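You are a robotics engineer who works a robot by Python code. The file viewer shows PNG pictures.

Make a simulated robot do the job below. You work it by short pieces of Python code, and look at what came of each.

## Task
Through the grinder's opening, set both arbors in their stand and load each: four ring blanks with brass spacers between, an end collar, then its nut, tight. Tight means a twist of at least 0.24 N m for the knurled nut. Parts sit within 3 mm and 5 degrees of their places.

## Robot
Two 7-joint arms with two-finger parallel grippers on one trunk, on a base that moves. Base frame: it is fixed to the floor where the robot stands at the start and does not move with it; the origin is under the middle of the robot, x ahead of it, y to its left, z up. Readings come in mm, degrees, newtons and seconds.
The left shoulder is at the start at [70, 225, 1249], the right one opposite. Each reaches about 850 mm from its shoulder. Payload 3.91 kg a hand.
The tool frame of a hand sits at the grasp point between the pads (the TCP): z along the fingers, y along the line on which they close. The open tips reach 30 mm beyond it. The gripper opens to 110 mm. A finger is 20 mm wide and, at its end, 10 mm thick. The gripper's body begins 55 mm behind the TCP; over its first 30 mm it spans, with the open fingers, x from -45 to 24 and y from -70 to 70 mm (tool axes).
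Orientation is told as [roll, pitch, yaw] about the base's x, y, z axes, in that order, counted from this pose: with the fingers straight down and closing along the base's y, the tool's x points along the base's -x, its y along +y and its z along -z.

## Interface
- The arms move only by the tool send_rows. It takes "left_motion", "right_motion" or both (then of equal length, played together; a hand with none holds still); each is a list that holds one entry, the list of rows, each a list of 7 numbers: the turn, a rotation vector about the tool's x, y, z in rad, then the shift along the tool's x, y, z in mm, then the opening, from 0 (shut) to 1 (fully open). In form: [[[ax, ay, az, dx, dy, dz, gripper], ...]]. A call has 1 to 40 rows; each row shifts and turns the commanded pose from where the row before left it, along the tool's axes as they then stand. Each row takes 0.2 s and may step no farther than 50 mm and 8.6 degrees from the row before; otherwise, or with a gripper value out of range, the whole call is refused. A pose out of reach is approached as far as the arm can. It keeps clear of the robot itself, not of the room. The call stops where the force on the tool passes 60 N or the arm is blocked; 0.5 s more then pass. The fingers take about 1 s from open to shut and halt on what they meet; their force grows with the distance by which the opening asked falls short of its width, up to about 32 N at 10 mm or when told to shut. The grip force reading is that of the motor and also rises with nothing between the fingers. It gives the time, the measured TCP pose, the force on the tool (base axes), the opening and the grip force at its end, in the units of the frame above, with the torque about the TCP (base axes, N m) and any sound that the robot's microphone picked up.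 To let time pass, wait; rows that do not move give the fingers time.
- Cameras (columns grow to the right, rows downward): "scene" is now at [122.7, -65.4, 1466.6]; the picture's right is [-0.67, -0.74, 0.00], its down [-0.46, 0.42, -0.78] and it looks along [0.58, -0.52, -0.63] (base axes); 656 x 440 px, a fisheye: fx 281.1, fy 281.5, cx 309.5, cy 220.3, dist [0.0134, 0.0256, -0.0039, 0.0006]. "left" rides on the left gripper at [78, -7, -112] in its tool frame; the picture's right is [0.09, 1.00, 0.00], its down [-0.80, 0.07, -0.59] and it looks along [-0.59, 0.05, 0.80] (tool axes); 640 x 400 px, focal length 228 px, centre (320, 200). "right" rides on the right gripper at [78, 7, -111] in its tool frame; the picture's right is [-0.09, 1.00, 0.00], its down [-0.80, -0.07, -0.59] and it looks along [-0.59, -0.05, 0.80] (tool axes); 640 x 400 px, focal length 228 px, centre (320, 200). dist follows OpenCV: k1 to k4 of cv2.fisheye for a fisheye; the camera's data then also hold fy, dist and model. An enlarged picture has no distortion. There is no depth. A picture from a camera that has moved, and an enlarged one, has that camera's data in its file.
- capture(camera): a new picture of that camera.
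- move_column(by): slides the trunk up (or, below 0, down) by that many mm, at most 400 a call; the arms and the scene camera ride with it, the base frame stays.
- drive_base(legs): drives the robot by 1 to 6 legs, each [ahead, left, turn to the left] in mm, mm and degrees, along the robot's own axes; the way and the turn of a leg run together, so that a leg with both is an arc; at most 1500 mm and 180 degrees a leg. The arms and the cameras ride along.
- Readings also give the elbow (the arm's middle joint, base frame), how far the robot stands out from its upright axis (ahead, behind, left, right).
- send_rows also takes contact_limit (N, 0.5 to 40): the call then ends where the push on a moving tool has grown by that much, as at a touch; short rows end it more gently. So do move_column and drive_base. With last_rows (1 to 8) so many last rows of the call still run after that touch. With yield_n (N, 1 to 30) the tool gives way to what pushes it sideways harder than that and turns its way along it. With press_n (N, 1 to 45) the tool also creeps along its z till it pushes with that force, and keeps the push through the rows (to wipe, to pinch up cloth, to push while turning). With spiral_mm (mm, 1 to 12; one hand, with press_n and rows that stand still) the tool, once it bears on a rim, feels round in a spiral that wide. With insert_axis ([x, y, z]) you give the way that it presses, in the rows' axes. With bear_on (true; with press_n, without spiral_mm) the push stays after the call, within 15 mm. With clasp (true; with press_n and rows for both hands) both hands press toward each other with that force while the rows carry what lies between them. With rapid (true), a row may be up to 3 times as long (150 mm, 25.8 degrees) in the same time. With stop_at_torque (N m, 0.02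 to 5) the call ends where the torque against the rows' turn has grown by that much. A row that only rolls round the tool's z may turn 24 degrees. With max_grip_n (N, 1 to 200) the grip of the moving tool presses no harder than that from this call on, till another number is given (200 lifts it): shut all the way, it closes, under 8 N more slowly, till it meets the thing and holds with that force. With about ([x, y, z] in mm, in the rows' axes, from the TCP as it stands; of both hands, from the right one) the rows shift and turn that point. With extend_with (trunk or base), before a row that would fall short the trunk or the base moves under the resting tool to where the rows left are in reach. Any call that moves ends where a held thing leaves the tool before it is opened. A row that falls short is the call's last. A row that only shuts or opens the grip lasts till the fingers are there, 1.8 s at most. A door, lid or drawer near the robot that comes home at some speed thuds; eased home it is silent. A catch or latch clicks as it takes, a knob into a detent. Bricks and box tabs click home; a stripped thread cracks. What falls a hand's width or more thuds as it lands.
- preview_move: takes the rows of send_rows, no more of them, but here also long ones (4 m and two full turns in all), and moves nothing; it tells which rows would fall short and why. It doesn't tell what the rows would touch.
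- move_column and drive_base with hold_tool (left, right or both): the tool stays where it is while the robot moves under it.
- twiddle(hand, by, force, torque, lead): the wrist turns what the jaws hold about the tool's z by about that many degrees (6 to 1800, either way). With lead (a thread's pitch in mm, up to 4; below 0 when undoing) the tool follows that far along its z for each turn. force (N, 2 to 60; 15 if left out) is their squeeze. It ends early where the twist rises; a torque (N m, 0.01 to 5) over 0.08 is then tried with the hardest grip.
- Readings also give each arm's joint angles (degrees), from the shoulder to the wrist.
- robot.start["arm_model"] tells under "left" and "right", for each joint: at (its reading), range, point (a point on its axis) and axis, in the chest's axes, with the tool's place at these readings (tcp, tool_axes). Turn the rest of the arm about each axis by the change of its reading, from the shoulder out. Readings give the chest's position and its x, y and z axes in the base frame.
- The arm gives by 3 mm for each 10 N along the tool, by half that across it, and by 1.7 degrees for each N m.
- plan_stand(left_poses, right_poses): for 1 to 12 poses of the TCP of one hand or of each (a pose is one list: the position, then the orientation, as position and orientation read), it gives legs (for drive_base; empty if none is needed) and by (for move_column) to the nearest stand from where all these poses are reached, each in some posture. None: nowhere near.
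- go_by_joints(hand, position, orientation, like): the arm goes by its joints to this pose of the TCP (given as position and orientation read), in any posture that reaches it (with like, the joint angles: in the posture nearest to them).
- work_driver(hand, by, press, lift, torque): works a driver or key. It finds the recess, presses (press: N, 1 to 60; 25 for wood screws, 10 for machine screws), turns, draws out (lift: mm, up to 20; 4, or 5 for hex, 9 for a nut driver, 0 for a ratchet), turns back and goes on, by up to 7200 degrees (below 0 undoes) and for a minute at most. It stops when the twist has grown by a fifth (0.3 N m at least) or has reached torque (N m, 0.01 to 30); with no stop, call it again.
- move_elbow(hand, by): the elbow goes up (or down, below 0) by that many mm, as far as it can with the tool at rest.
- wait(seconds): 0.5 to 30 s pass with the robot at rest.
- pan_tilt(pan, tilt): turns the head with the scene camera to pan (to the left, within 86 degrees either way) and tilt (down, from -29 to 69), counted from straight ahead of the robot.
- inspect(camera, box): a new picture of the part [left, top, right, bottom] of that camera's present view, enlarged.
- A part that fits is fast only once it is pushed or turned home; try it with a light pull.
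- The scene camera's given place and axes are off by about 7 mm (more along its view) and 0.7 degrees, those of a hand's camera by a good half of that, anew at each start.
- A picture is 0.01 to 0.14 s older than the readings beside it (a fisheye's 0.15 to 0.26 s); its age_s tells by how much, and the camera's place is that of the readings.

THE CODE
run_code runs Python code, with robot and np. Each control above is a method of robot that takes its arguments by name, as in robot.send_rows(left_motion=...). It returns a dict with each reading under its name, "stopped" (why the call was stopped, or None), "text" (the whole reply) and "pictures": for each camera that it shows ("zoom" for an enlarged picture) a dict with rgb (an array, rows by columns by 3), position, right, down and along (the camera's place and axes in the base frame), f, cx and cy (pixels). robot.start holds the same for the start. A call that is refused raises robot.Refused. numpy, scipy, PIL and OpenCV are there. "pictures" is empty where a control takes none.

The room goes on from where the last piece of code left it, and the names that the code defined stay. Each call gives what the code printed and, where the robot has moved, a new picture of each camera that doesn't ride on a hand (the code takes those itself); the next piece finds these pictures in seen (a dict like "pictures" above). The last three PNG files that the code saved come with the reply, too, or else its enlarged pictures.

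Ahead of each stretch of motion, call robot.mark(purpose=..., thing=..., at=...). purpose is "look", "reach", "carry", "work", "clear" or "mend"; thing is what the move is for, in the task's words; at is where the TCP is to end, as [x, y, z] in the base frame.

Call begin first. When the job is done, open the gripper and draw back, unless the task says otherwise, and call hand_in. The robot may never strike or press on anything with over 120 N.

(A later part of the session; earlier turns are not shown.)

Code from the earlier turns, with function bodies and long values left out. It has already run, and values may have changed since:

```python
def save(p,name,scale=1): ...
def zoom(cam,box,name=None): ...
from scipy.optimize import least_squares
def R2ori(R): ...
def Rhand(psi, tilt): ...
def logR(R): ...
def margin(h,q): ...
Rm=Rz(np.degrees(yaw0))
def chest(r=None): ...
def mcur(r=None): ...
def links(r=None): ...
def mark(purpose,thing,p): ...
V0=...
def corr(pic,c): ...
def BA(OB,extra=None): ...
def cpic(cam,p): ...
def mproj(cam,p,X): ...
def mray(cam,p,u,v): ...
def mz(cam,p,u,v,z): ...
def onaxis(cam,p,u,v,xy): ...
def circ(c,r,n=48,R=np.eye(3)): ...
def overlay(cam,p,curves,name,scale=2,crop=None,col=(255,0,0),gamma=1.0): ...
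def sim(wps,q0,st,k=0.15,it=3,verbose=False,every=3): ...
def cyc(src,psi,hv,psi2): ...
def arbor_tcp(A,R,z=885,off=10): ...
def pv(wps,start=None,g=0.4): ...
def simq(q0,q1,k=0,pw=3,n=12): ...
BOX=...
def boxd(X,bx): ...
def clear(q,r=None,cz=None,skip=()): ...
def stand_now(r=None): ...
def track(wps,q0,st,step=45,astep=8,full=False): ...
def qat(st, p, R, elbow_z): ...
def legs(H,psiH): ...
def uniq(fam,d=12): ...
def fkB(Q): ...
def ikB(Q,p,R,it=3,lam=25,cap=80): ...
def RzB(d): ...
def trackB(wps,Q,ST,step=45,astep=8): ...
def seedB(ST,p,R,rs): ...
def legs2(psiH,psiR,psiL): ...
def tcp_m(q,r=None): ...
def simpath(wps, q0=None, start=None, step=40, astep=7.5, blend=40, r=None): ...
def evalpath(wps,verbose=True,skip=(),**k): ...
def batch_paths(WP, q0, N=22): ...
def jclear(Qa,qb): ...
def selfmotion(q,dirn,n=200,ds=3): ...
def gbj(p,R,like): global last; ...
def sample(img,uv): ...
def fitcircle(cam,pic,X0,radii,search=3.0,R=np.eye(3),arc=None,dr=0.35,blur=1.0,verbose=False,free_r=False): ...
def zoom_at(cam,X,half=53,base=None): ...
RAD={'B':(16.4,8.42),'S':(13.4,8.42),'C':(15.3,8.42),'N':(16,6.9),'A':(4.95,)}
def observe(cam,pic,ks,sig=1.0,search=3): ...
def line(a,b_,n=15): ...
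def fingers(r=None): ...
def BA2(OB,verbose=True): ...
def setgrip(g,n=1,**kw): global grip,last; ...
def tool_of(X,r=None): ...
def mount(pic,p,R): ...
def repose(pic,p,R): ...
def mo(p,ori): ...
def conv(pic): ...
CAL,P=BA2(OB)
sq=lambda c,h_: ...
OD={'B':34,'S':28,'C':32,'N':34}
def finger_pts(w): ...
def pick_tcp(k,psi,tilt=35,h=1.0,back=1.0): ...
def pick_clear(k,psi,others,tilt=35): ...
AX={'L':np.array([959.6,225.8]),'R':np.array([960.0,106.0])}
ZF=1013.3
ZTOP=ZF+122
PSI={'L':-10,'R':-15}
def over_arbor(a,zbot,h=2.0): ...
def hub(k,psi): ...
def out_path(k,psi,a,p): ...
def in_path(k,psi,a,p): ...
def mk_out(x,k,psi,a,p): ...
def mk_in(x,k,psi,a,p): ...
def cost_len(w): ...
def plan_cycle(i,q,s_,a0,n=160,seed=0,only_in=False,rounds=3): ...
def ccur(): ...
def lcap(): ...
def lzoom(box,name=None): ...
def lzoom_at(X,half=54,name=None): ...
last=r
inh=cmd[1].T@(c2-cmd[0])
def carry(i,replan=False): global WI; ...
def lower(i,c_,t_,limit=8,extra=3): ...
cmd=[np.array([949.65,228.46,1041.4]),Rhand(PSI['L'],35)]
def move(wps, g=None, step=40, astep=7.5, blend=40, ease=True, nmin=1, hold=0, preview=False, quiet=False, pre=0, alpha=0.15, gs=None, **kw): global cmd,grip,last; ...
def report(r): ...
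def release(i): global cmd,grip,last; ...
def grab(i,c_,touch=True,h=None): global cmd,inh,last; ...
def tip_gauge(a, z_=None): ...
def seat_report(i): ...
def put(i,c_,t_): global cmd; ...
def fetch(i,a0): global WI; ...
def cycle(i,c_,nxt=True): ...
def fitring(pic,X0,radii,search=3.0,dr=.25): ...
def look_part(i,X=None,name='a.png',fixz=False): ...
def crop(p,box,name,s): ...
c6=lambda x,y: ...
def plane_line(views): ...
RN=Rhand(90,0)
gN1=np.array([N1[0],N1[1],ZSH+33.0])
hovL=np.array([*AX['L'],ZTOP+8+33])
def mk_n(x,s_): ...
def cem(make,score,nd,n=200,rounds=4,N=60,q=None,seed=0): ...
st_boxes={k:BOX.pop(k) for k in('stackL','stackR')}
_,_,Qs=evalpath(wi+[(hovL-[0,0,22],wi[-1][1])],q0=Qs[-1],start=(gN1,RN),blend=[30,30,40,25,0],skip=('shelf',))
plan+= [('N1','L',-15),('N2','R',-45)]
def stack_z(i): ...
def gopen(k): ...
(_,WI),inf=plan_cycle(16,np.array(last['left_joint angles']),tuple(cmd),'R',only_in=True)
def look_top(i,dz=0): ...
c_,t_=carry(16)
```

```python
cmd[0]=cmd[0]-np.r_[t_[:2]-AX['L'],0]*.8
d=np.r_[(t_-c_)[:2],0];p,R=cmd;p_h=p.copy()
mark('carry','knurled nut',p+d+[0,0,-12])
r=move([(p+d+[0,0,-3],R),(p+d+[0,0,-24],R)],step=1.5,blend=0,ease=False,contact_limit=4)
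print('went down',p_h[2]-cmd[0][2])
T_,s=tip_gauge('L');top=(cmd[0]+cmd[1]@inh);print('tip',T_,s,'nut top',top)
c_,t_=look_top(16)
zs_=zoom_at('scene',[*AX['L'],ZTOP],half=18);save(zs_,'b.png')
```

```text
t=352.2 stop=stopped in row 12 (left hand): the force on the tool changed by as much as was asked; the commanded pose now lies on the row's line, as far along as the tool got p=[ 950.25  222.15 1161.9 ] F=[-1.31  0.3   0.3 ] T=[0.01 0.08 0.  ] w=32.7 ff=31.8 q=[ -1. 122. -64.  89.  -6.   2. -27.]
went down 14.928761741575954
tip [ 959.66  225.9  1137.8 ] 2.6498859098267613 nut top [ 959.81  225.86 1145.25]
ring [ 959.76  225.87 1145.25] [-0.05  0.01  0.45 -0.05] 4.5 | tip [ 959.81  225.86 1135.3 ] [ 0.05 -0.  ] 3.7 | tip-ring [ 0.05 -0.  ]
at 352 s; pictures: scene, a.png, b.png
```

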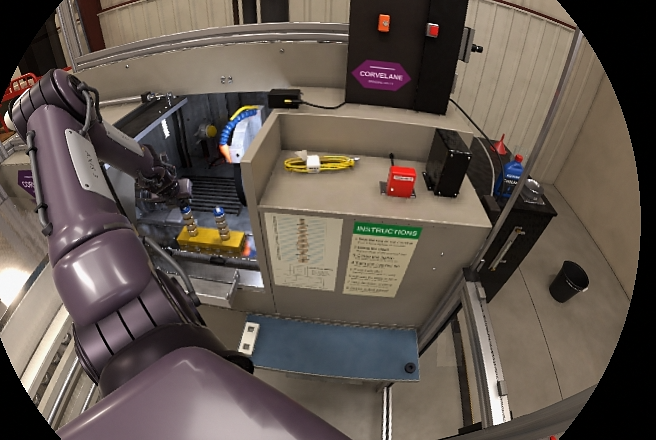

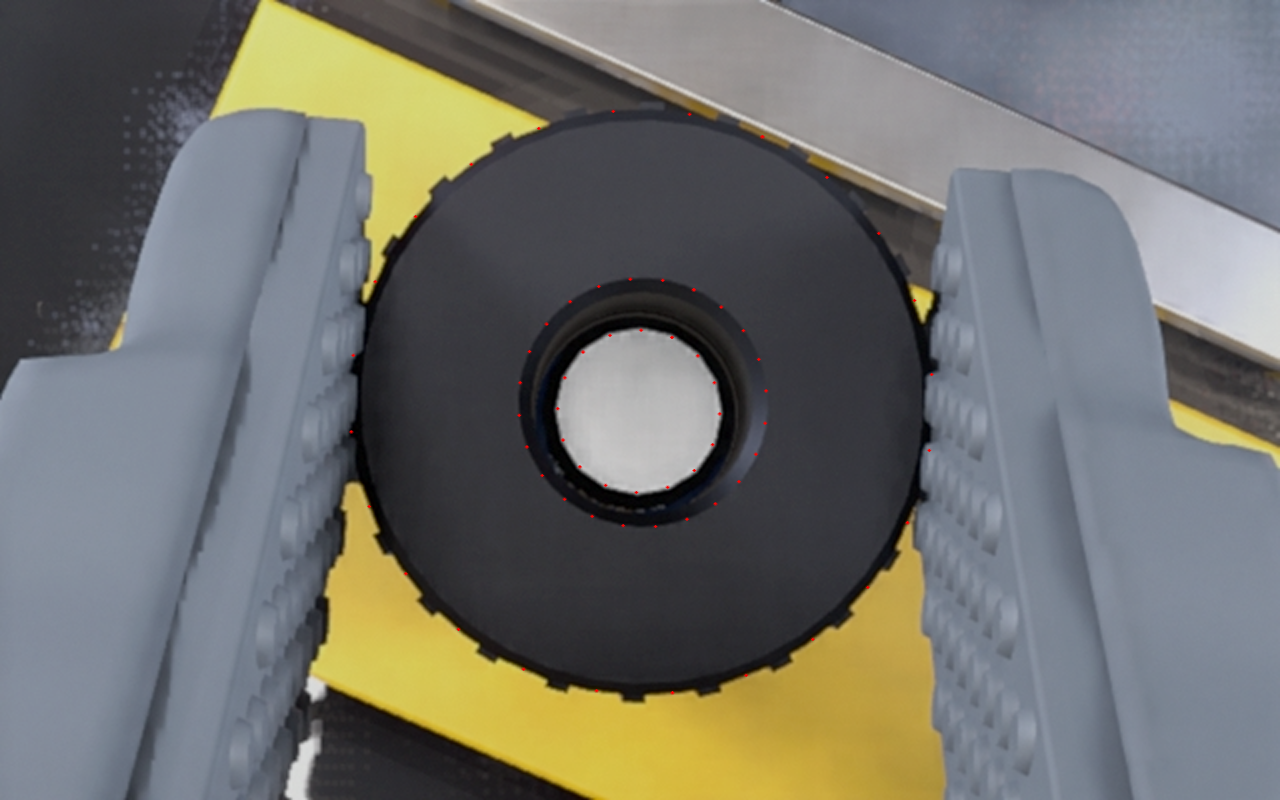

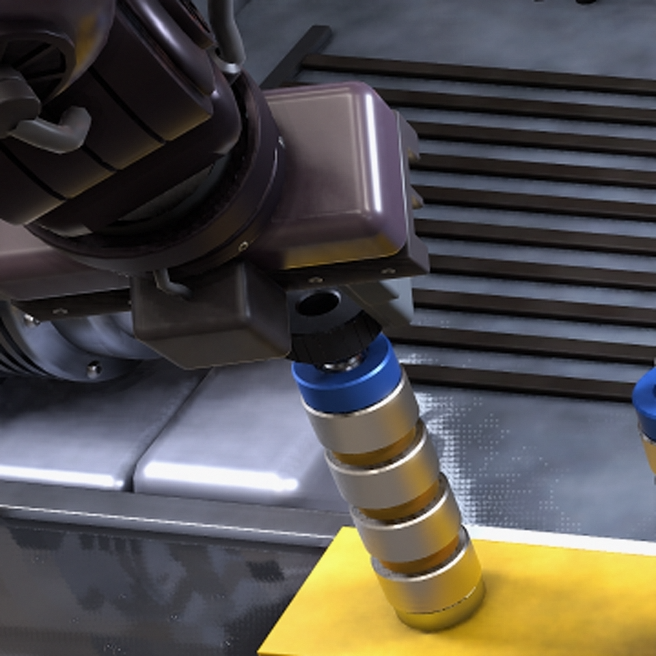

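```python
ntop=cmd[0]+cmd[1]@inh;ntop[:2]=t_[:2];ntop[2]-=1.4
def pivot_wps(psi0,psi1,ntop,n=6,zt=16.0):
    o0=cmd[1].T@(ntop-cmd[0]);o1=np.array([0,0,zt]);w=[]
    for j in range(1,n+1):
        s=j/n;R=Rhand(psi0+(psi1-psi0)*s,35*(1-s));w.append((ntop-R@(o0+(o1-o0)*s),R))
    return w
for p1 in(20,50,80):
    w=pivot_wps(20,p1,ntop);_,_,Qs=evalpath(w,start=tuple(cmd),blend=0,skip=('stand',));print(np.round(tcp_m(Qs[-1])[2][4]))
    evalpath([(w[-1][0],Rhand(p1-a,0)) for a in(60,120,170)],q0=Qs[-1],start=w[-1])
w=pivot_wps(20,60,ntop);print([np.round(x[0],1) for x in w]);print([round(min((x[0]+x[1]@np.array([s_*10,0,30]))[2] for s_ in(-1,1)),1) for x in w])
_=move(w,blend=0,preview=True)
```

```text
6 rows; margin 25 j 2 err 0.0 clear (43, 'noz', 'hand') end [-41. 116. -32.  52. -25.  56. -31.] elbow [ 686.   77. 1521.]
[ 921.  177. 1392.]
24 rows; margin 6 j 1 err 0.0 clear (35, 'noz', 'hand') end [ -60.  121.  -54.   45.   47.   52. -143.] elbow [ 710.   48. 1499.]
8 rows; margin 24 j 1 err 0.0 clear (15, 'hatch', 'hand') end [-42. 114. -24.  48. -37.  54. -12.] elbow [ 686.   83. 1510.]
[ 931.  172. 1394.]
24 rows; margin 12 j 1 err 0.0 clear (19, 'hatch', 'hand') end [ -54.  122.  -51.   49.   33.   55. -124.] elbow [ 705.   50. 1514.]
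11 rows; margin 20 j 1 err 0.0 clear (-1, 'hatch', 'hand') end [-46. 111. -14.  44. -48.  52.   9.] elbow [ 687.   86. 1498.]
[ 940.  170. 1396.]
24 rows; margin 18 j 1 err 0.0 clear (0, 'hatch', 'hand') end [ -48.  122.  -48.   53.   18.   56. -107.] elbow [ 699.   55. 1525.]
[array([ 952.6,  222.1, 1162. ]), array([ 954.6,  222.4, 1161.9]), array([ 956.4,  222.9, 1161.6]), array([ 957.9,  223.8, 1161.1]), array([ 959. ,  224.8, 1160.6]), array([ 959.8,  225.9, 1159.8])]
[np.float64(1130.9), np.float64(1130.4), np.float64(1130.0), np.float64(1129.7), np.float64(1129.7), np.float64(1129.8)]
9 rows: every row is in reach
at 352 s; pictures: scene
```

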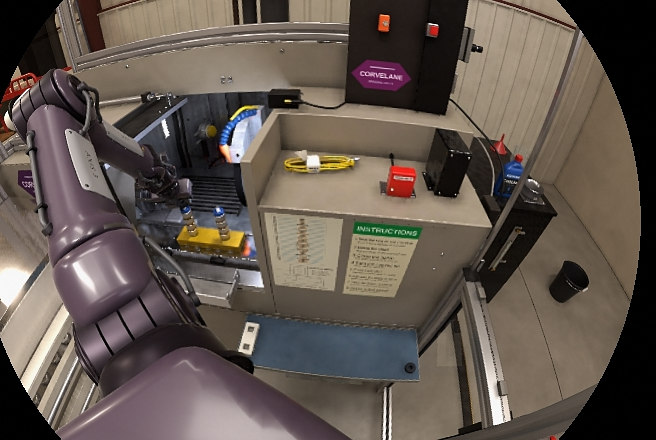

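```python
w=pivot_wps(20,45,ntop)
mark('reach','knurled nut',w[-1][0])
r=setgrip(47/110)
z_=lzoom_at(ntop);cn,s,x=fitring(z_,ntop,RAD['N'],search=1.5);print('free nut',cn,s,x)
assert np.linalg.norm(cn[:2]-ntop[:2])<1.5
r=move(w,blend=0,astep=5.5,hold=1,alpha=0)
z_=lzoom_at(ntop,half=60);cn,s,x=fitring(z_,ntop,RAD['N'],search=3);print('nut',cn,s,x)
overlay('left',z_,[circ(cn,r_*(1+x[2]/170),24) for r_ in RAD['N']],'a.png',2,gamma=.7)
zs_=zoom_at('scene',[*AX['L'],ZTOP],half=18);save(zs_,'b.png')
```

```text
t=353.0 stop=None p=[ 950.66  222.04 1161.5 ] F=[ 0.29 -0.52 -0.5 ] T=[-0.    0.01  0.  ] w=47.0 ff=0.1 q=[ -1. 122. -64.  89.  -6.   2. -27.]
free nut [ 959.43  225.79 1143.85] 3.9651693765657448 [-0.38 -0.07  0.11]
   err [ 0.69 -1.74 -0.55] [ 0.    0.14 -0.  ]
t=355.2 stop=None p=[ 960.5   224.12 1159.3 ] F=[ 0.22  0.01 -0.8 ] T=[ 0.   -0.01 -0.02] w=47.0 ff=0.1 q=[-41. 114. -26.  49. -35.  55. -15.]
nut [ 959.62  227.08 1143.85] 1.863374855109116 [-0.19  1.22 -2.66]
at 355 s; pictures: scene, a.png, b.png
```

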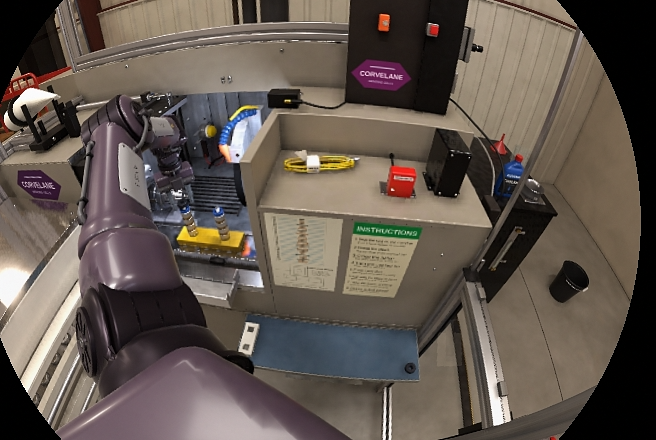

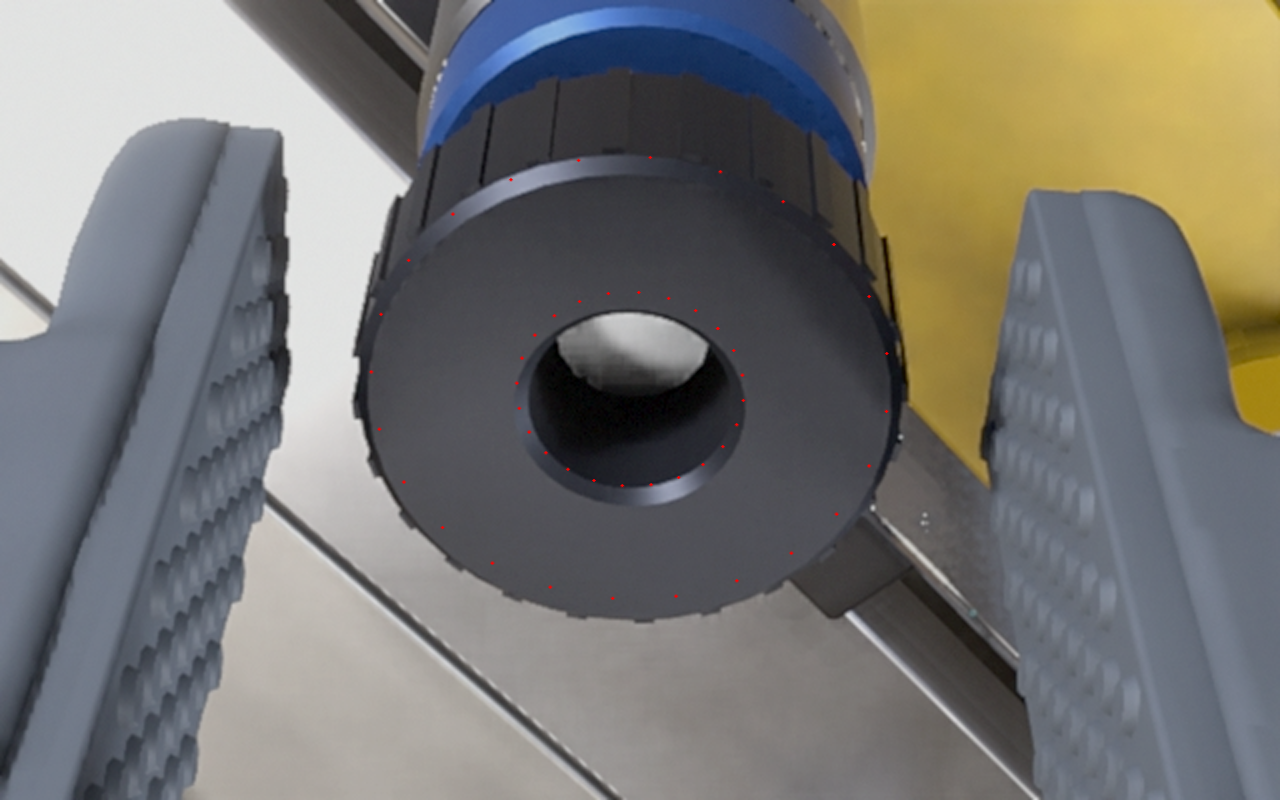

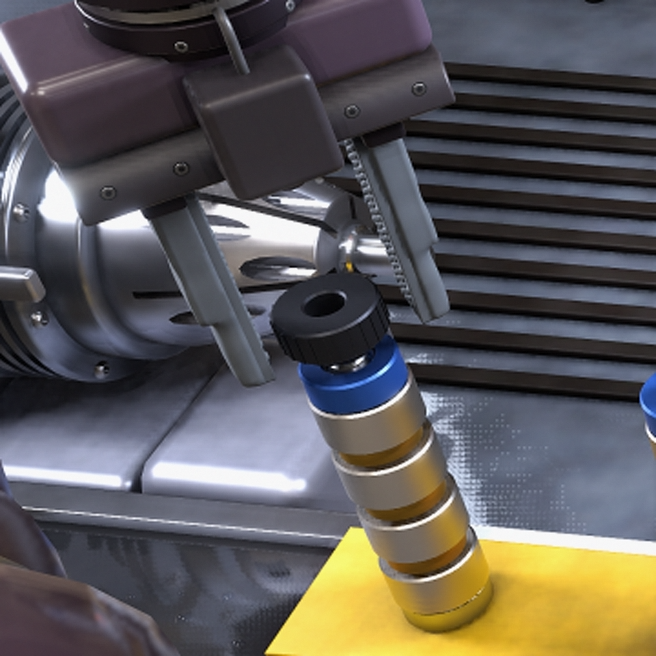

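```python
def fit_pts(pic,X0,groups,fixz=None,tilt=False):
    def f(x):
        c=np.array(X0)+x[:3];n=np.array([x[3],x[4],1.]);n/=np.linalg.norm(n);res=[]
        for r_,pts in groups:
            for u,v in pts:
                o,w_=mray('left',pic,u,v);Y=o+w_*((c-o)@n)/(w_@n);res.append(np.linalg.norm(Y-c)-r_)
        return np.r_[res,x[2]*(.02 if fixz is None else 10),x[3:]*(.5 if tilt else 100)]
    s=least_squares(f,np.zeros(5));return np.array(X0)+s.x[:3],np.degrees(s.x[3:]),np.abs(s.fun).max()
h2=lambda L:[((x+.5)/2-.5,(y+.5)/2-.5) for x,y in L]
G=[(16.3,h2([(367,390),(632,175),(520,199),(425,262),(740,190),(833,259),(892,400),(640,616),(500,581),(780,580),(395,480),(868,490)])),(7.17,h2([(516,402),(747,410),(635,505),(560,479),(707,482)]))]
for kw in({},{'fixz':1},{'tilt':True}):
    c3,tl,e=fit_pts(z_,ntop,G,**kw);print(c3,tl,round(e,2),'in tool',cmd[1].T@(c3-cmd[0]))
c3,tl,e=fit_pts(z_,ntop,G)
col,s,x=fitcircle('left',z_,[*ntop[:2],ZTOP-13.7],(15.15,),arc=np.arange(5,90,3),dr=.2,search=2);print('collar',col,cmd[1].T@(col-cmd[0]))
overlay('left',z_,[circ(c3,r_,36) for r_ in RAD['N']]+[circ(col,15.15,36),circ(c3-[0,0,14],17,36)]+fingers.__call__()[:0],'a.png',2,gamma=.7)
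```

```text
[ 958.57  225.61 1143.07] [-0.   -0.01] 0.34 in tool [-1.06 -0.7  16.78]
[ 958.9   225.97 1143.84] [-0.03 -0.04] 0.36 in tool [-0.57 -0.72 16.  ]
[ 958.73  225.77 1143.45] [-0.15 -0.61] 0.34 in tool [-0.83 -0.7  16.39]
collar [ 959.45  226.38 1121.6 ] [ 0.11 -0.62 38.25]
at 355 s; pictures: a.png
```

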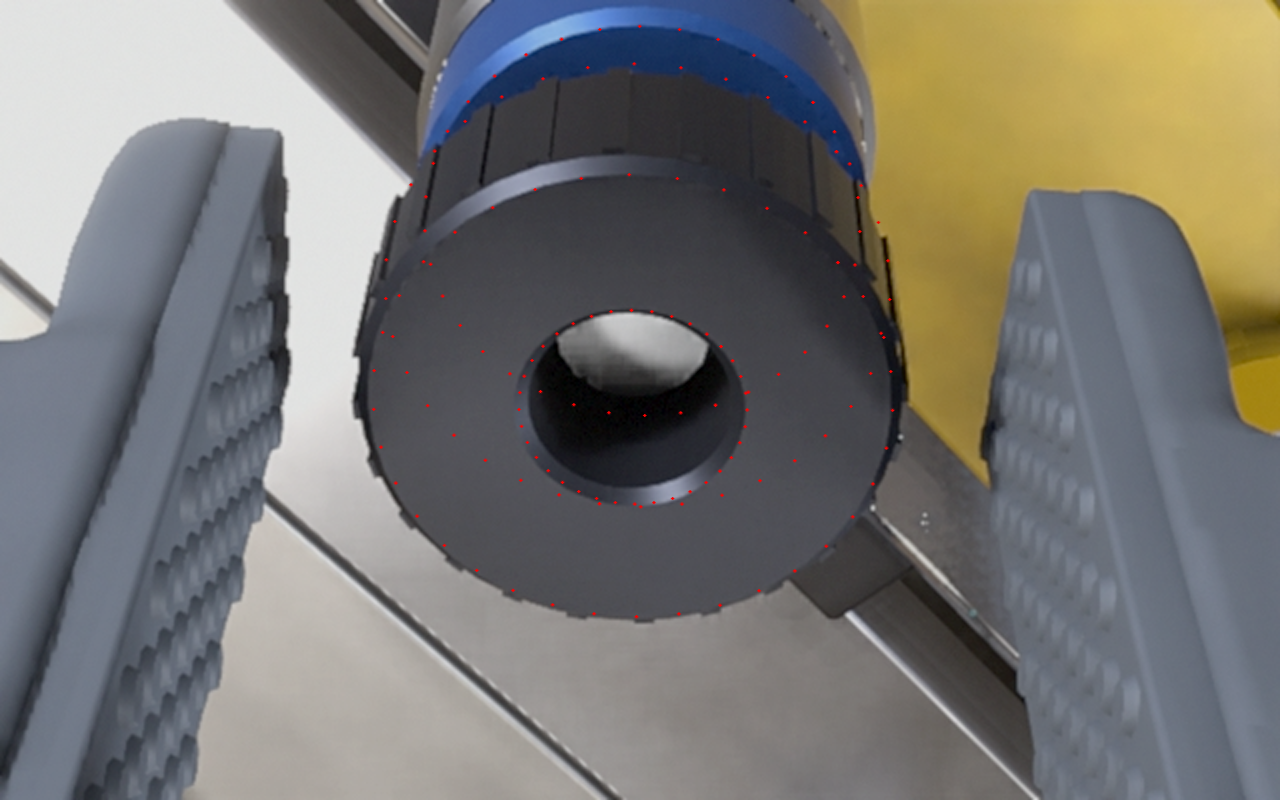

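```python
mark('work','knurled nut',cmd[0]+[0,0,-2])
r=move([(cmd[0]+cmd[1]@np.array([-0.5,-0.6,0]),cmd[1])],g=42/110,ease=False,alpha=0)
r=robot.twiddle(hand='left',by=360,force=15,torque=0.35,lead=1.75);last=r;report(r);print(r['text']);print(R2ori(mcur()[1]))
zs_=zoom_at('scene',[*AX['L'],ZTOP],half=18);save(zs_,'b.png')
zz=robot.inspect(camera='left',box=[255,130,375,205])['pictures']['zoom'];save(zz,'a.png',2)
```

```text
err [1.64 0.12 1.45] [-0.14  0.28 -0.  ]
t=356.0 stop=None p=[ 960.67  226.06 1161.3 ] F=[-0.57 -0.21 -0.7 ] T=[ 0.01 -0.03 -0.01] w=41.5 ff=0.1 q=[-42. 114. -26.  48. -34.  55. -15.]
t=374.8 stop=None p=[ 959.72  225.29 1158.8 ] F=[ 0.23 -0.21  0.4 ] T=[-0.02  0.01 -0.01] w=51.3 ff=0.0 q=[ -59.  120.  -53.   45.   45.   53. -130.]
    ['fingers rolled: 360.0', 'strokes: 3']
clock: 374.8
left_position: [947.2, -273.2, 1158.8]
left_orientation: [-0.1, 0.3, 15.7]
left_force: [0.1, -0.3, 0.4]
left_mean force: [-0.41, -0.07, -0.49]
left_ft_torque: [-0.01, 0.02, -0.01]
left_width: 51.3
left_finger_force: 0.0
left_joint angles: [-59.1, 120.5, -52.9, 44.8, 44.6, 53.3, -130.0]
left_elbow: [637.9, -310.1, 1501.5]
right_position: [36.5, -435.8, 793.9]
right_orientation: [28.0, -29.8, -62.9]
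right_force: [-1.4, -0.3, 0.1]
right_mean force: [0.07, 0.22, -0.01]
right_ft_torque: [0.01, -0.04, 0.0]
right_width: 109.9
right_finger_force: 0.1
right_joint angles: [-54.9, 4.3, -1.1, 84.9, -29.0, 0.7, 1.4]
right_elbow: [-183.1, -277.3, 1252.0]
trunk travel left (down, up): [-936.0, 4.0]
robot x, y, heading: [111.4, -327.3, -66.5]
stands out: [348.0, 265.0, 840.0, 295.0]
chest position: [113.0, -323.0, 1442.4]
chest axes: [[0.402, -0.9156, -0.0008], [0.9156, 0.402, -0.0024], [0.0025, 0.0002, 1.0]]
head pan, tilt: [44.9, 42.1]
fingers rolled: 360.0
strokes: 3
[-0.1  0.3 45. ]
at 375 s; pictures: scene, b.png, a.png
```

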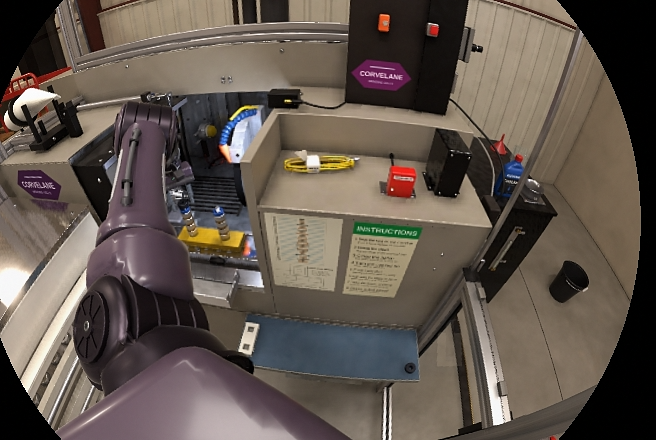

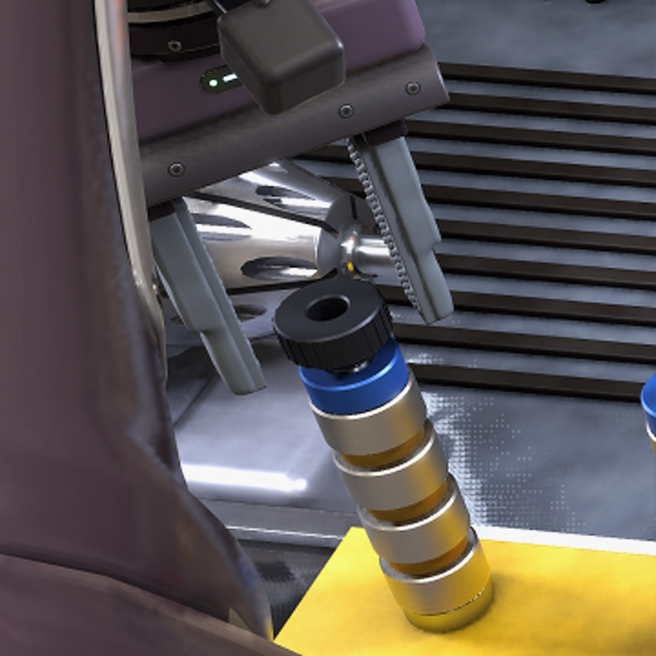

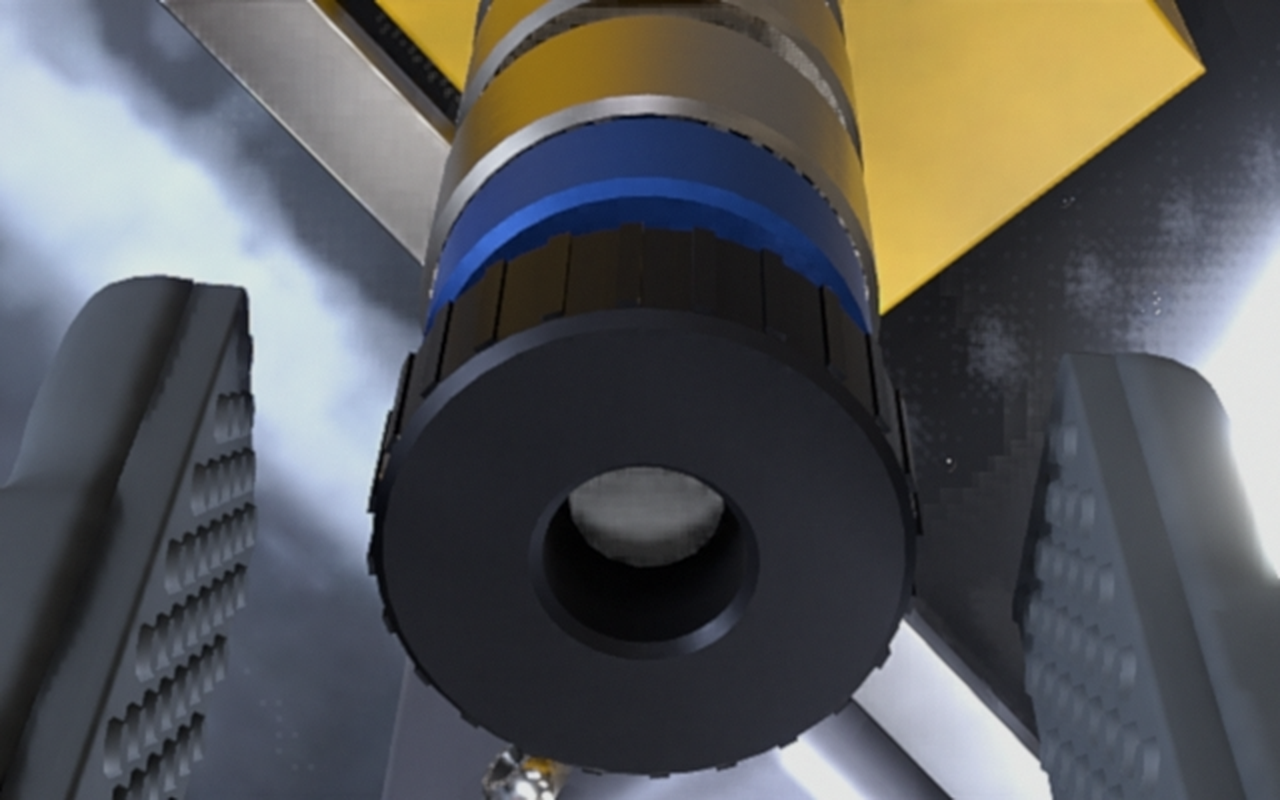

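```python
mark('work','knurled nut',mcur()[0]+[0,0,-6])
r=robot.twiddle(hand='left',by=1800,force=15,torque=0.35,lead=1.75);last=r;report(r);print(R2ori(mcur()[1]),r['left_mean force'])
zs_=zoom_at('scene',[*AX['L'],ZTOP],half=18);save(zs_,'b.png')
zz=robot.inspect(camera='left',box=[255,130,375,205])['pictures']['zoom'];save(zz,'a.png',2)
```

```text
t=435.4 stop=None p=[ 958.72  223.81 1155.  ] F=[-1.17  0.03  0.  ] T=[-0.01  0.    0.  ] w=51.3 ff=0.1 q=[ -67.  119.  -54.   38.   57.   50. -149.]
    ['fingers rolled: 930.0', 'strokes: 6']
[ 0.2  0.3 13.8] [-0.21, 0.14, 0.43]
at 435 s; pictures: scene, b.png, a.png
```

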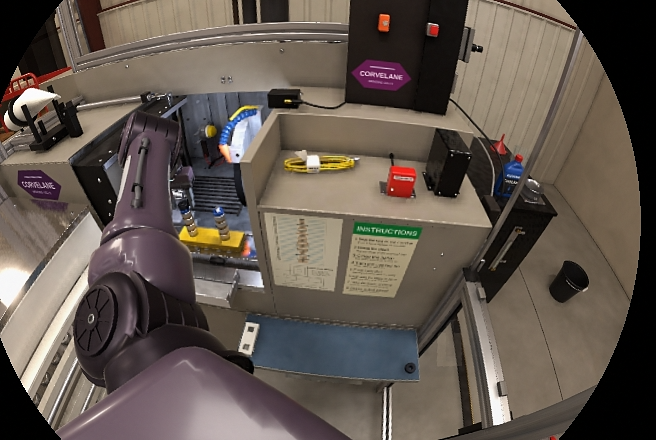

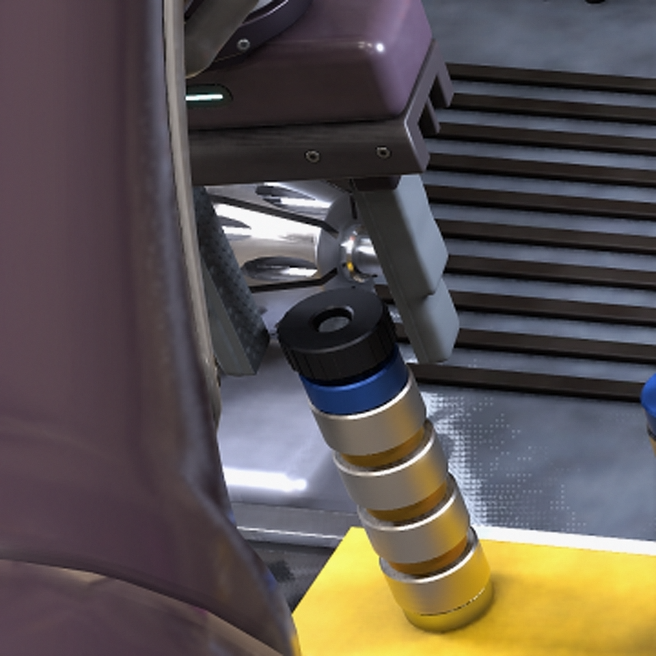

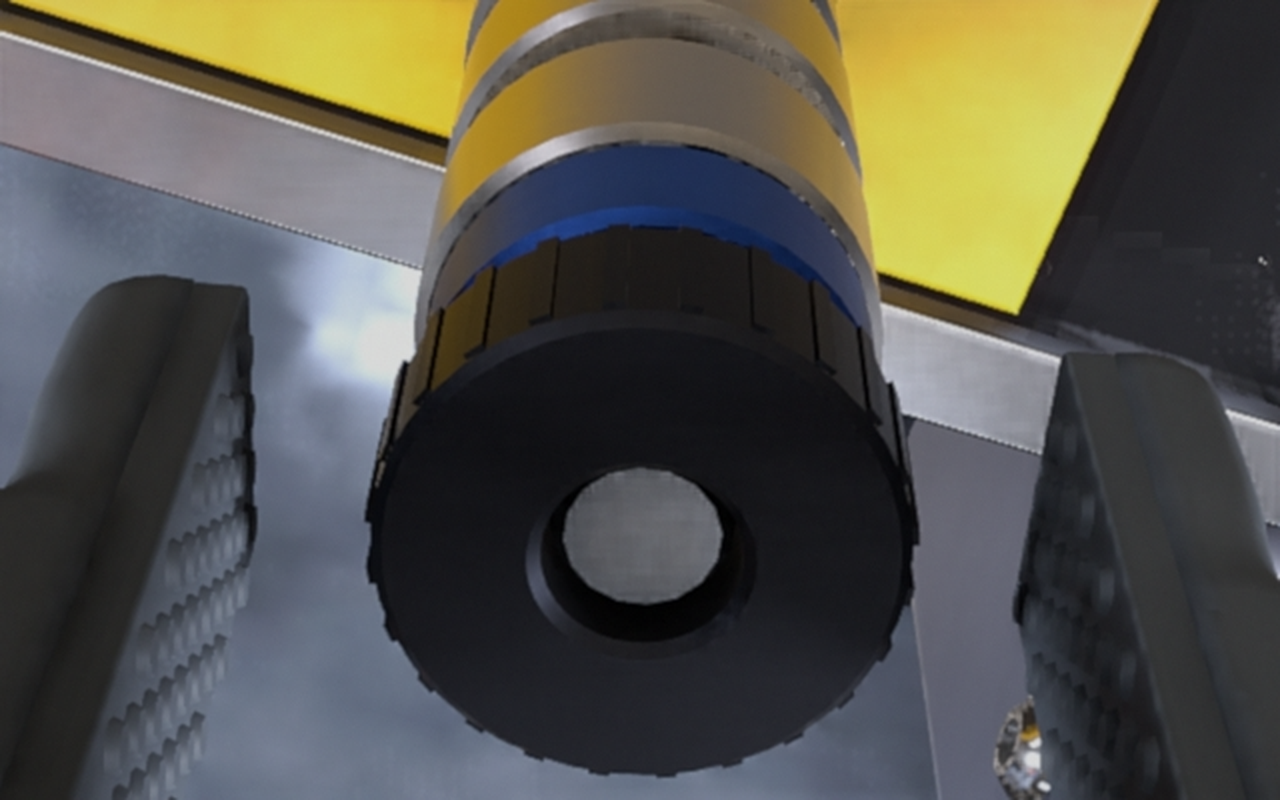

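```python
print([l for l in r['text'].split('\n')][-4:],r['stopped'])
mark('work','knurled nut',mcur()[0]+[0,0,-1.5])
r=robot.twiddle(hand='left',by=720,force=15,torque=0.35,lead=1.75);last=r;report(r);print(R2ori(mcur()[1]),r['left_mean force'])
print([l for l in r['text'].split('\n')][-5:])
zs_=zoom_at('scene',[*AX['L'],ZTOP],half=18);save(zs_,'b.png')
zz=robot.inspect(camera='left',box=[255,130,375,205])['pictures']['zoom'];save(zz,'a.png',2)
```

```text
['chest axes: [[0.402, -0.9156, -0.0009], [0.9156, 0.402, -0.0024], [0.0026, 0.0002, 1.0]]', 'head pan, tilt: [44.9, 42.1]', 'fingers rolled: 930.0', 'strokes: 6'] None
t=471.1 stop=the twist at the wrist rose to the torque asked for p=[ 960.51  224.7  1154.2 ] F=[-0.1   0.17 -1.1 ] T=[0.02 0.01 0.02] w=51.0 ff=0.1 q=[-48. 120. -46.  52.  14.  57. -79.]
    ['fingers rolled: 252.0', 'strokes: 4', 'stopped: the twist at the wrist rose to the torque asked for']
[  0.4  -0.1 121.5] [0.02, 0.12, -0.42]
['chest axes: [[0.402, -0.9156, -0.0009], [0.9156, 0.402, -0.0023], [0.0024, 0.0001, 1.0]]', 'head pan, tilt: [44.9, 42.1]', 'fingers rolled: 252.0', 'strokes: 4', 'stopped: the twist at the wrist rose to the torque asked for']
at 471 s; pictures: scene, b.png, a.png
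```

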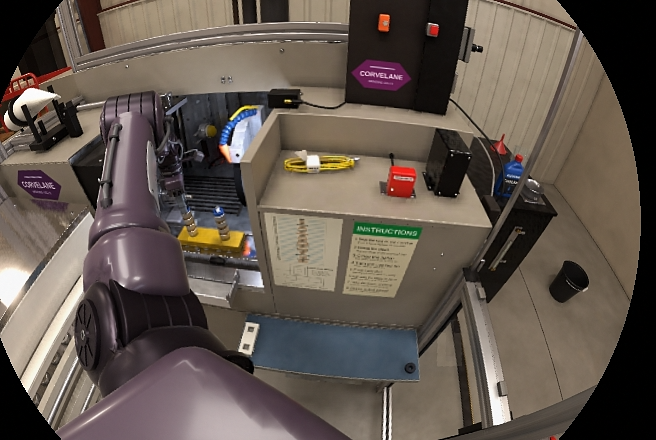

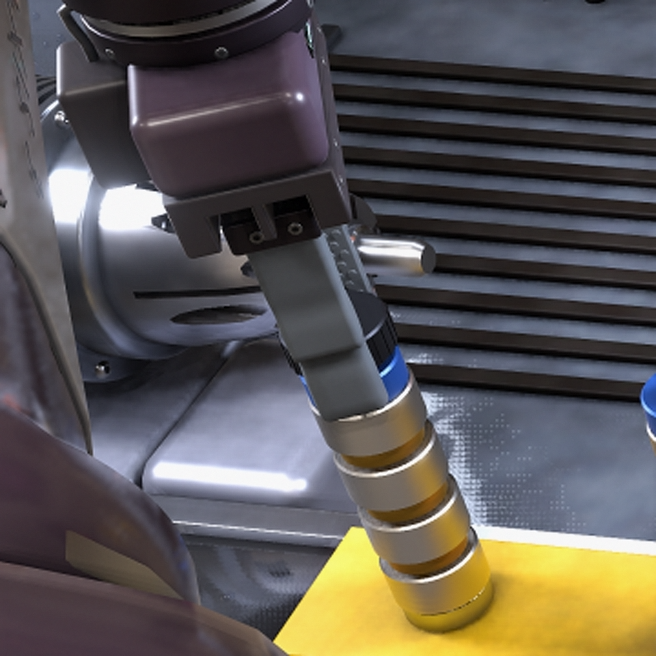

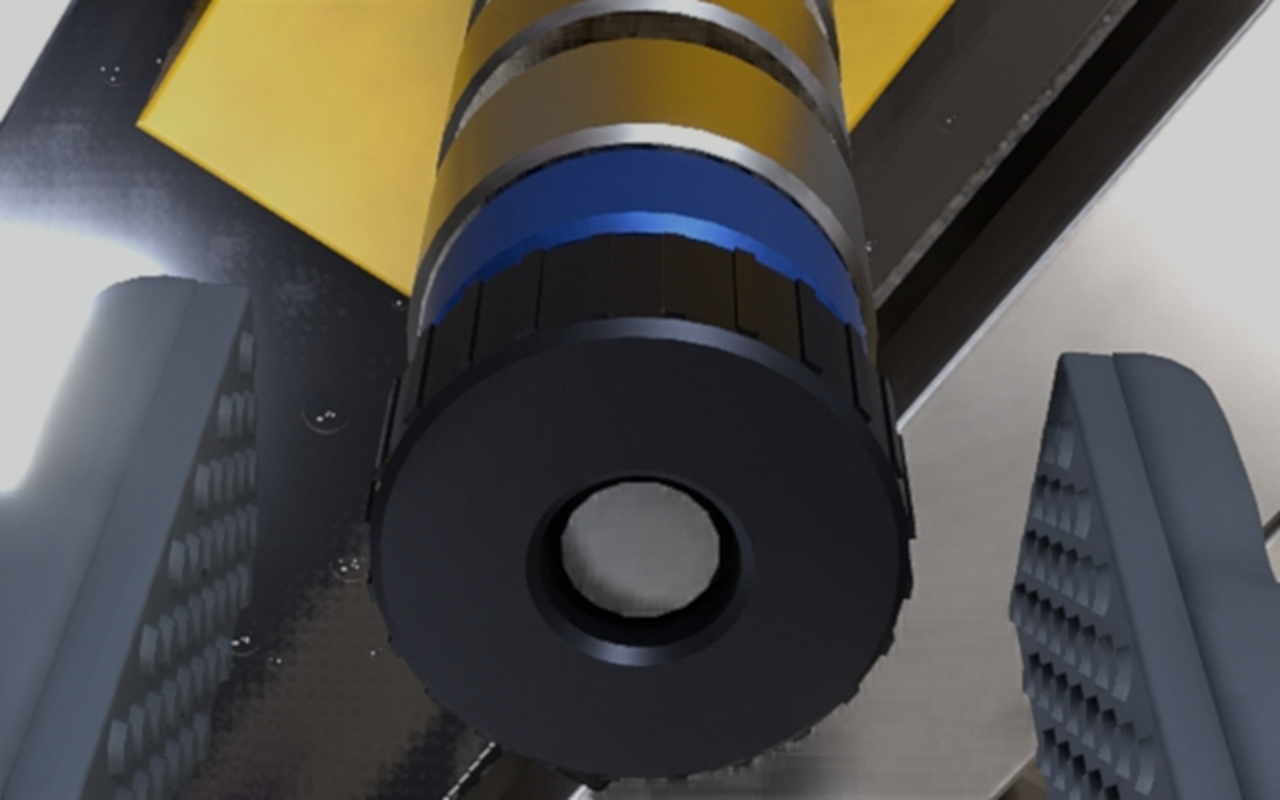

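```python
pm,Rm_=mcur();cmd=[np.array([959.8,225.2,1153.6]),Rhand(-58.5,0)];grip=51/110
print(pm,np.degrees(logR(Rm_@cmd[1].T)))
i=17;k,a,psi=plan[i];PSI['R']=10;s_=tuple(cmd);pk=pick_tcp(k,psi);e=over_arbor('R',stack_z(i))
def mk_o2(x):
    t,Rp=pick_tcp(k,psi,h=25)
    H1=np.array([672+16*x[0],50+70*x[1],1060+25*x[2]]);H2=np.array([668+22*x[3],-40+60*x[4],935+45*x[5]])
    return [(s_[0]+[0,0,26],s_[1]),(np.array([850+40*x[8],170+40*x[9],1165]),Rhand(-50+50*x[10],10+25*x[11])),(H1,Rhand(-40+60*x[6],35)),(H2,Rhand((psi-20)/2-20+50*x[7],35)),(t+[-6,22,32],Rp),(t,Rp)],[12,45,25,60,30]
x=cem(lambda x:[s_]+mk_o2(x[:12])[0]+[pk]+mk_in(x[12:],k,psi,'R',pk[0])[0]+[e],lambda w,cl,Q,ln:np.minimum(w,15)-0.5*np.maximum(np.abs(Q[:,0]+3)-8,0)-0.03*ln-np.maximum(15-cl,0)*2,21,N=70,rounds=5)
wo=mk_o2(x[:12]);WI=mk_in(x[12:],k,psi,'R',pk[0])
_,_,Qs=evalpath(wo[0]+[pk],start=s_,blend=wo[1]+[0],skip=('shelf','stand'));_=move(wo[0]+[pk],blend=wo[1]+[0],preview=True)
_,_,Qs=evalpath(WI[0]+[e],q0=Qs[-1],start=pk,blend=WI[1]+[0],skip=('shelf','stand'))
```

```text
[ 960.51  224.7  1154.2 ] [-0.12  0.39  0.  ]
(16, 15, 2268, array([  2., 123., -53., 102., -16.,  -6., -33.]), array([ 610.,  121., 1589.]), array([ 805.,   83., 1384.]))
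29 rows; margin 17 j 2 err 0.0 clear (16, 'fence', 'hand') end [  29.    8.  -78.   51.    4.  -37. -111.] elbow [ 579. -155. 1181.]
29 rows: every row is in reach
27 rows; margin 16 j 2 err 0.0 clear (16, 'fence', 'hand') end [  1. 123. -53. 102. -15.  -6. -33.] elbow [ 611.  119. 1590.]
at 471 s; pictures: scene
```

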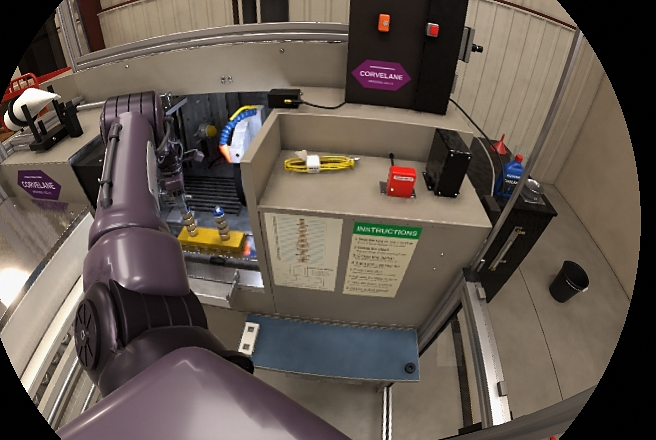

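```python
mark('reach','knurled nut',wo[0][-1][0]);g0=grip
r=move(wo[0],blend=wo[1],alpha=.4,gs=lambda ps_:[g0]*5+[gopen('N2')]*(len(ps_)-5));assert r['stopped'] is None
c_=look_part(17,fixz=True,name='c.png')
zs_=zoom_at('scene',[*AX['L']+[0,-45],ZF+70],half=20);save(zs_,'d.png',1.5)
```

```text
err [-2.26 -1.64  2.98] [-0.17  0.17  0.23]
t=477.3 stop=None p=[ 667.56 -524.86  840.2 ] F=[ 0.05 -0.09 -0.6 ] T=[-0.01  0.    0.  ] w=42.8 ff=0.1 q=[  29.   14.  -77.   62.    3.  -43. -110.]
part [ 678.54 -530.39  796.9 ] off [ 1.64 -0.09] score 5.2 lower by 2.6
at 477 s; pictures: scene, c.png, d.png
```

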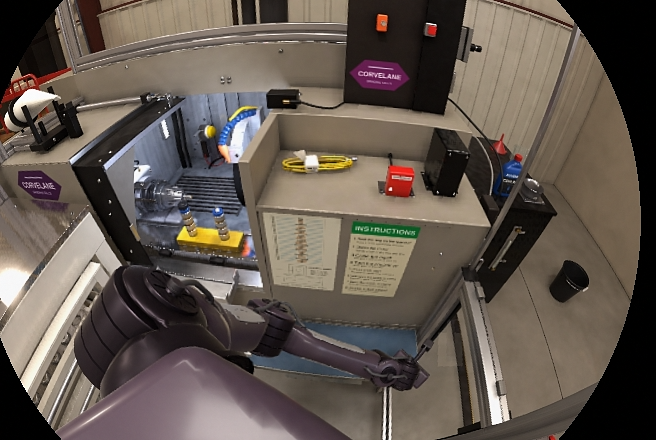

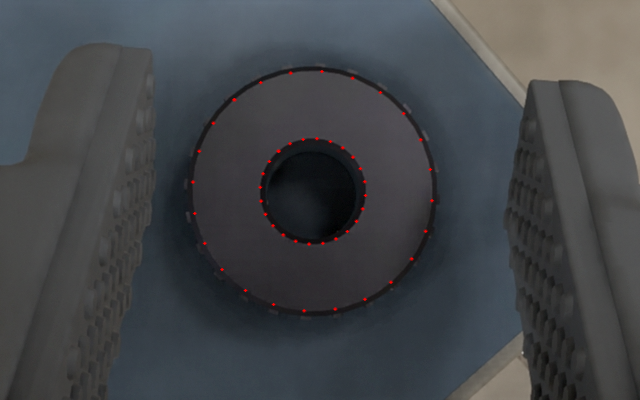

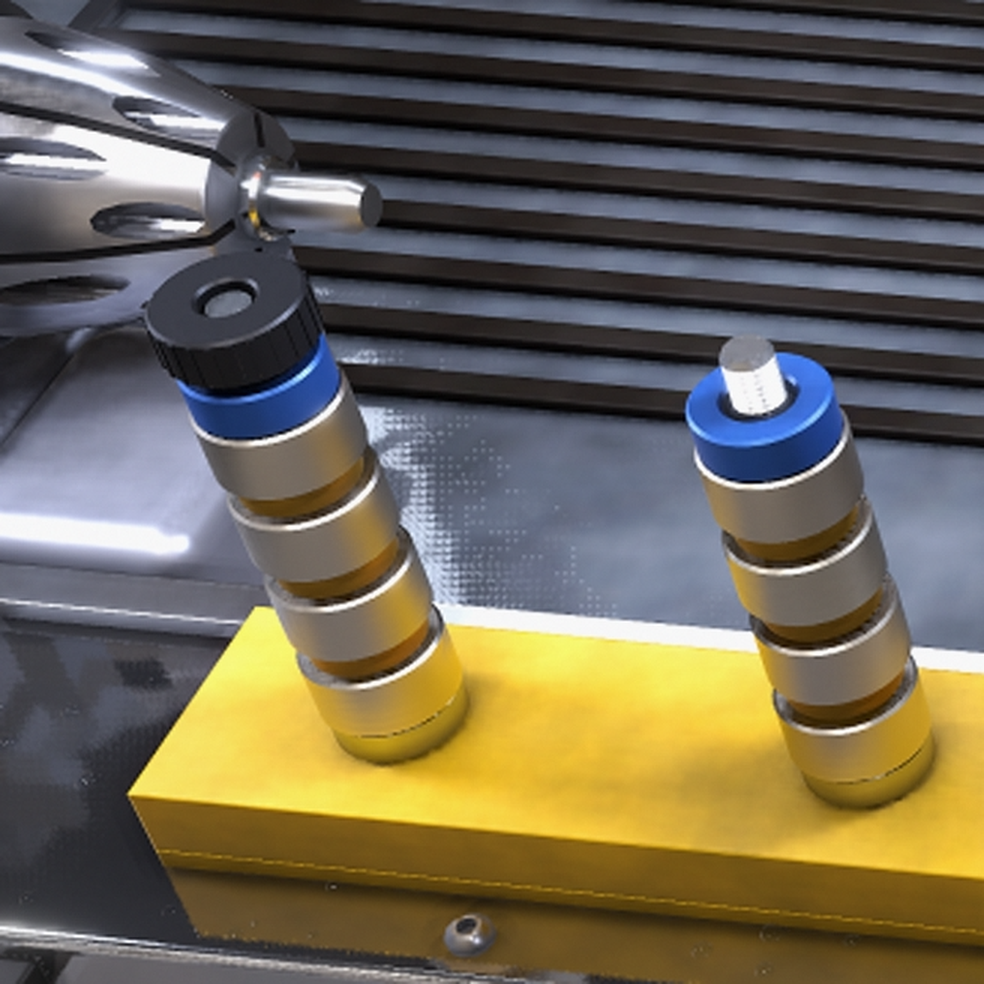

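```python
zzv=repose(zz,Rm@np.array([0,0,1000.]),Rm@Rhand(0,0))
G=[(16.3,h2([(382,550),(645,337),(520,362),(430,425),(760,357),(850,425),(900,560),(645,777),(500,740),(785,738),(400,640),(878,655)])),(7.17,h2([(526,563),(754,572),(640,665),(570,640),(712,643)]))]
c3,tl,e_=fit_pts(zzv,np.array([0,0,984.]),G);print('nut top',c3,e_)
def z_on_radius(pic,u,v,c,r_):
    o,w_=mray('left',pic,u,v);d=o[:2]-c[:2];A=w_[:2]@w_[:2];B=2*d@w_[:2];C=d@d-r_**2;t=(-B-np.sqrt(B*B-4*A*C))/(2*A);return (o+w_*t)[2]
for n,(x_,y_),r_ in[('collar chamfer low edge',(645,212),16),('collar bottom',(648,150),16),('knurl bottom',(645,233),17.4),('nut chamfer low edge',(645,318),17),('blank chamfer low edge',(648,124),17)]:
    print(n,round(c3[2]-z_on_radius(zzv,*h2([(x_,y_)])[0],c3,r_),1),'below the nut top')
c2=grab(17,c_,touch=False,h=2.5)
c_,t_=carry(17)
```

```text
nut top [ -1.08   0.16 983.17] 0.2309672558513114
collar chamfer low edge 18.1 below the nut top
collar bottom 28.3 below the nut top
knurl bottom 11.8 below the nut top
nut chamfer low edge 0.8 below the nut top
blank chamfer low edge 30.4 below the nut top
   err [-0.86  0.03 -1.82] [-0.08  0.5   0.01]
t=479.2 stop=None p=[ 670.8  -523.49  811.9 ] F=[-0.68  0.19  0.4 ] T=[0.02 0.   0.03] w=42.8 ff=0.0 q=[  29.   10.  -79.   53.    4.  -37. -110.]
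t=480.5 stop=None p=[ 670.65 -524.04  812.4 ] F=[-0.03 -0.36  2.  ] T=[ 0.01 -0.04 -0.02] w=32.8 ff=31.7 q=[  29.   10.  -79.   53.    4.  -38. -110.]
part [ 678.73 -530.64  796.9 ] off [ 0.2  -0.24] score 5.7 lower by -0.5
in hand [-1.19 -0.07 19.36]
27 rows; margin 16 j 2 err 0.0 clear (15, 'fence', 'hand') end [  3. 124. -53. 102. -16.  -4. -33.] elbow [ 603.  114. 1597.]
   err [ 3.44 -1.18 -2.34] [-0.02  0.1  -0.1 ]
t=486.9 stop=None p=[ 953.48  102.99 1174.5 ] F=[-0.48  0.65 -0.6 ] T=[-0.01  0.02  0.03] w=32.8 ff=32.0 q=[  2. 125. -53. 102. -15.  -4. -32.]
ring [ 960.49  105.85 1159.95] [-0.02  0.03  0.04  0.06] 3.4 | tip [ 958.6   105.69 1135.3 ] [-1.89 -0.16] 1.7 | tip-ring [-1.89 -0.16]
at 487 s; pictures: scene, b.png, a.png
```

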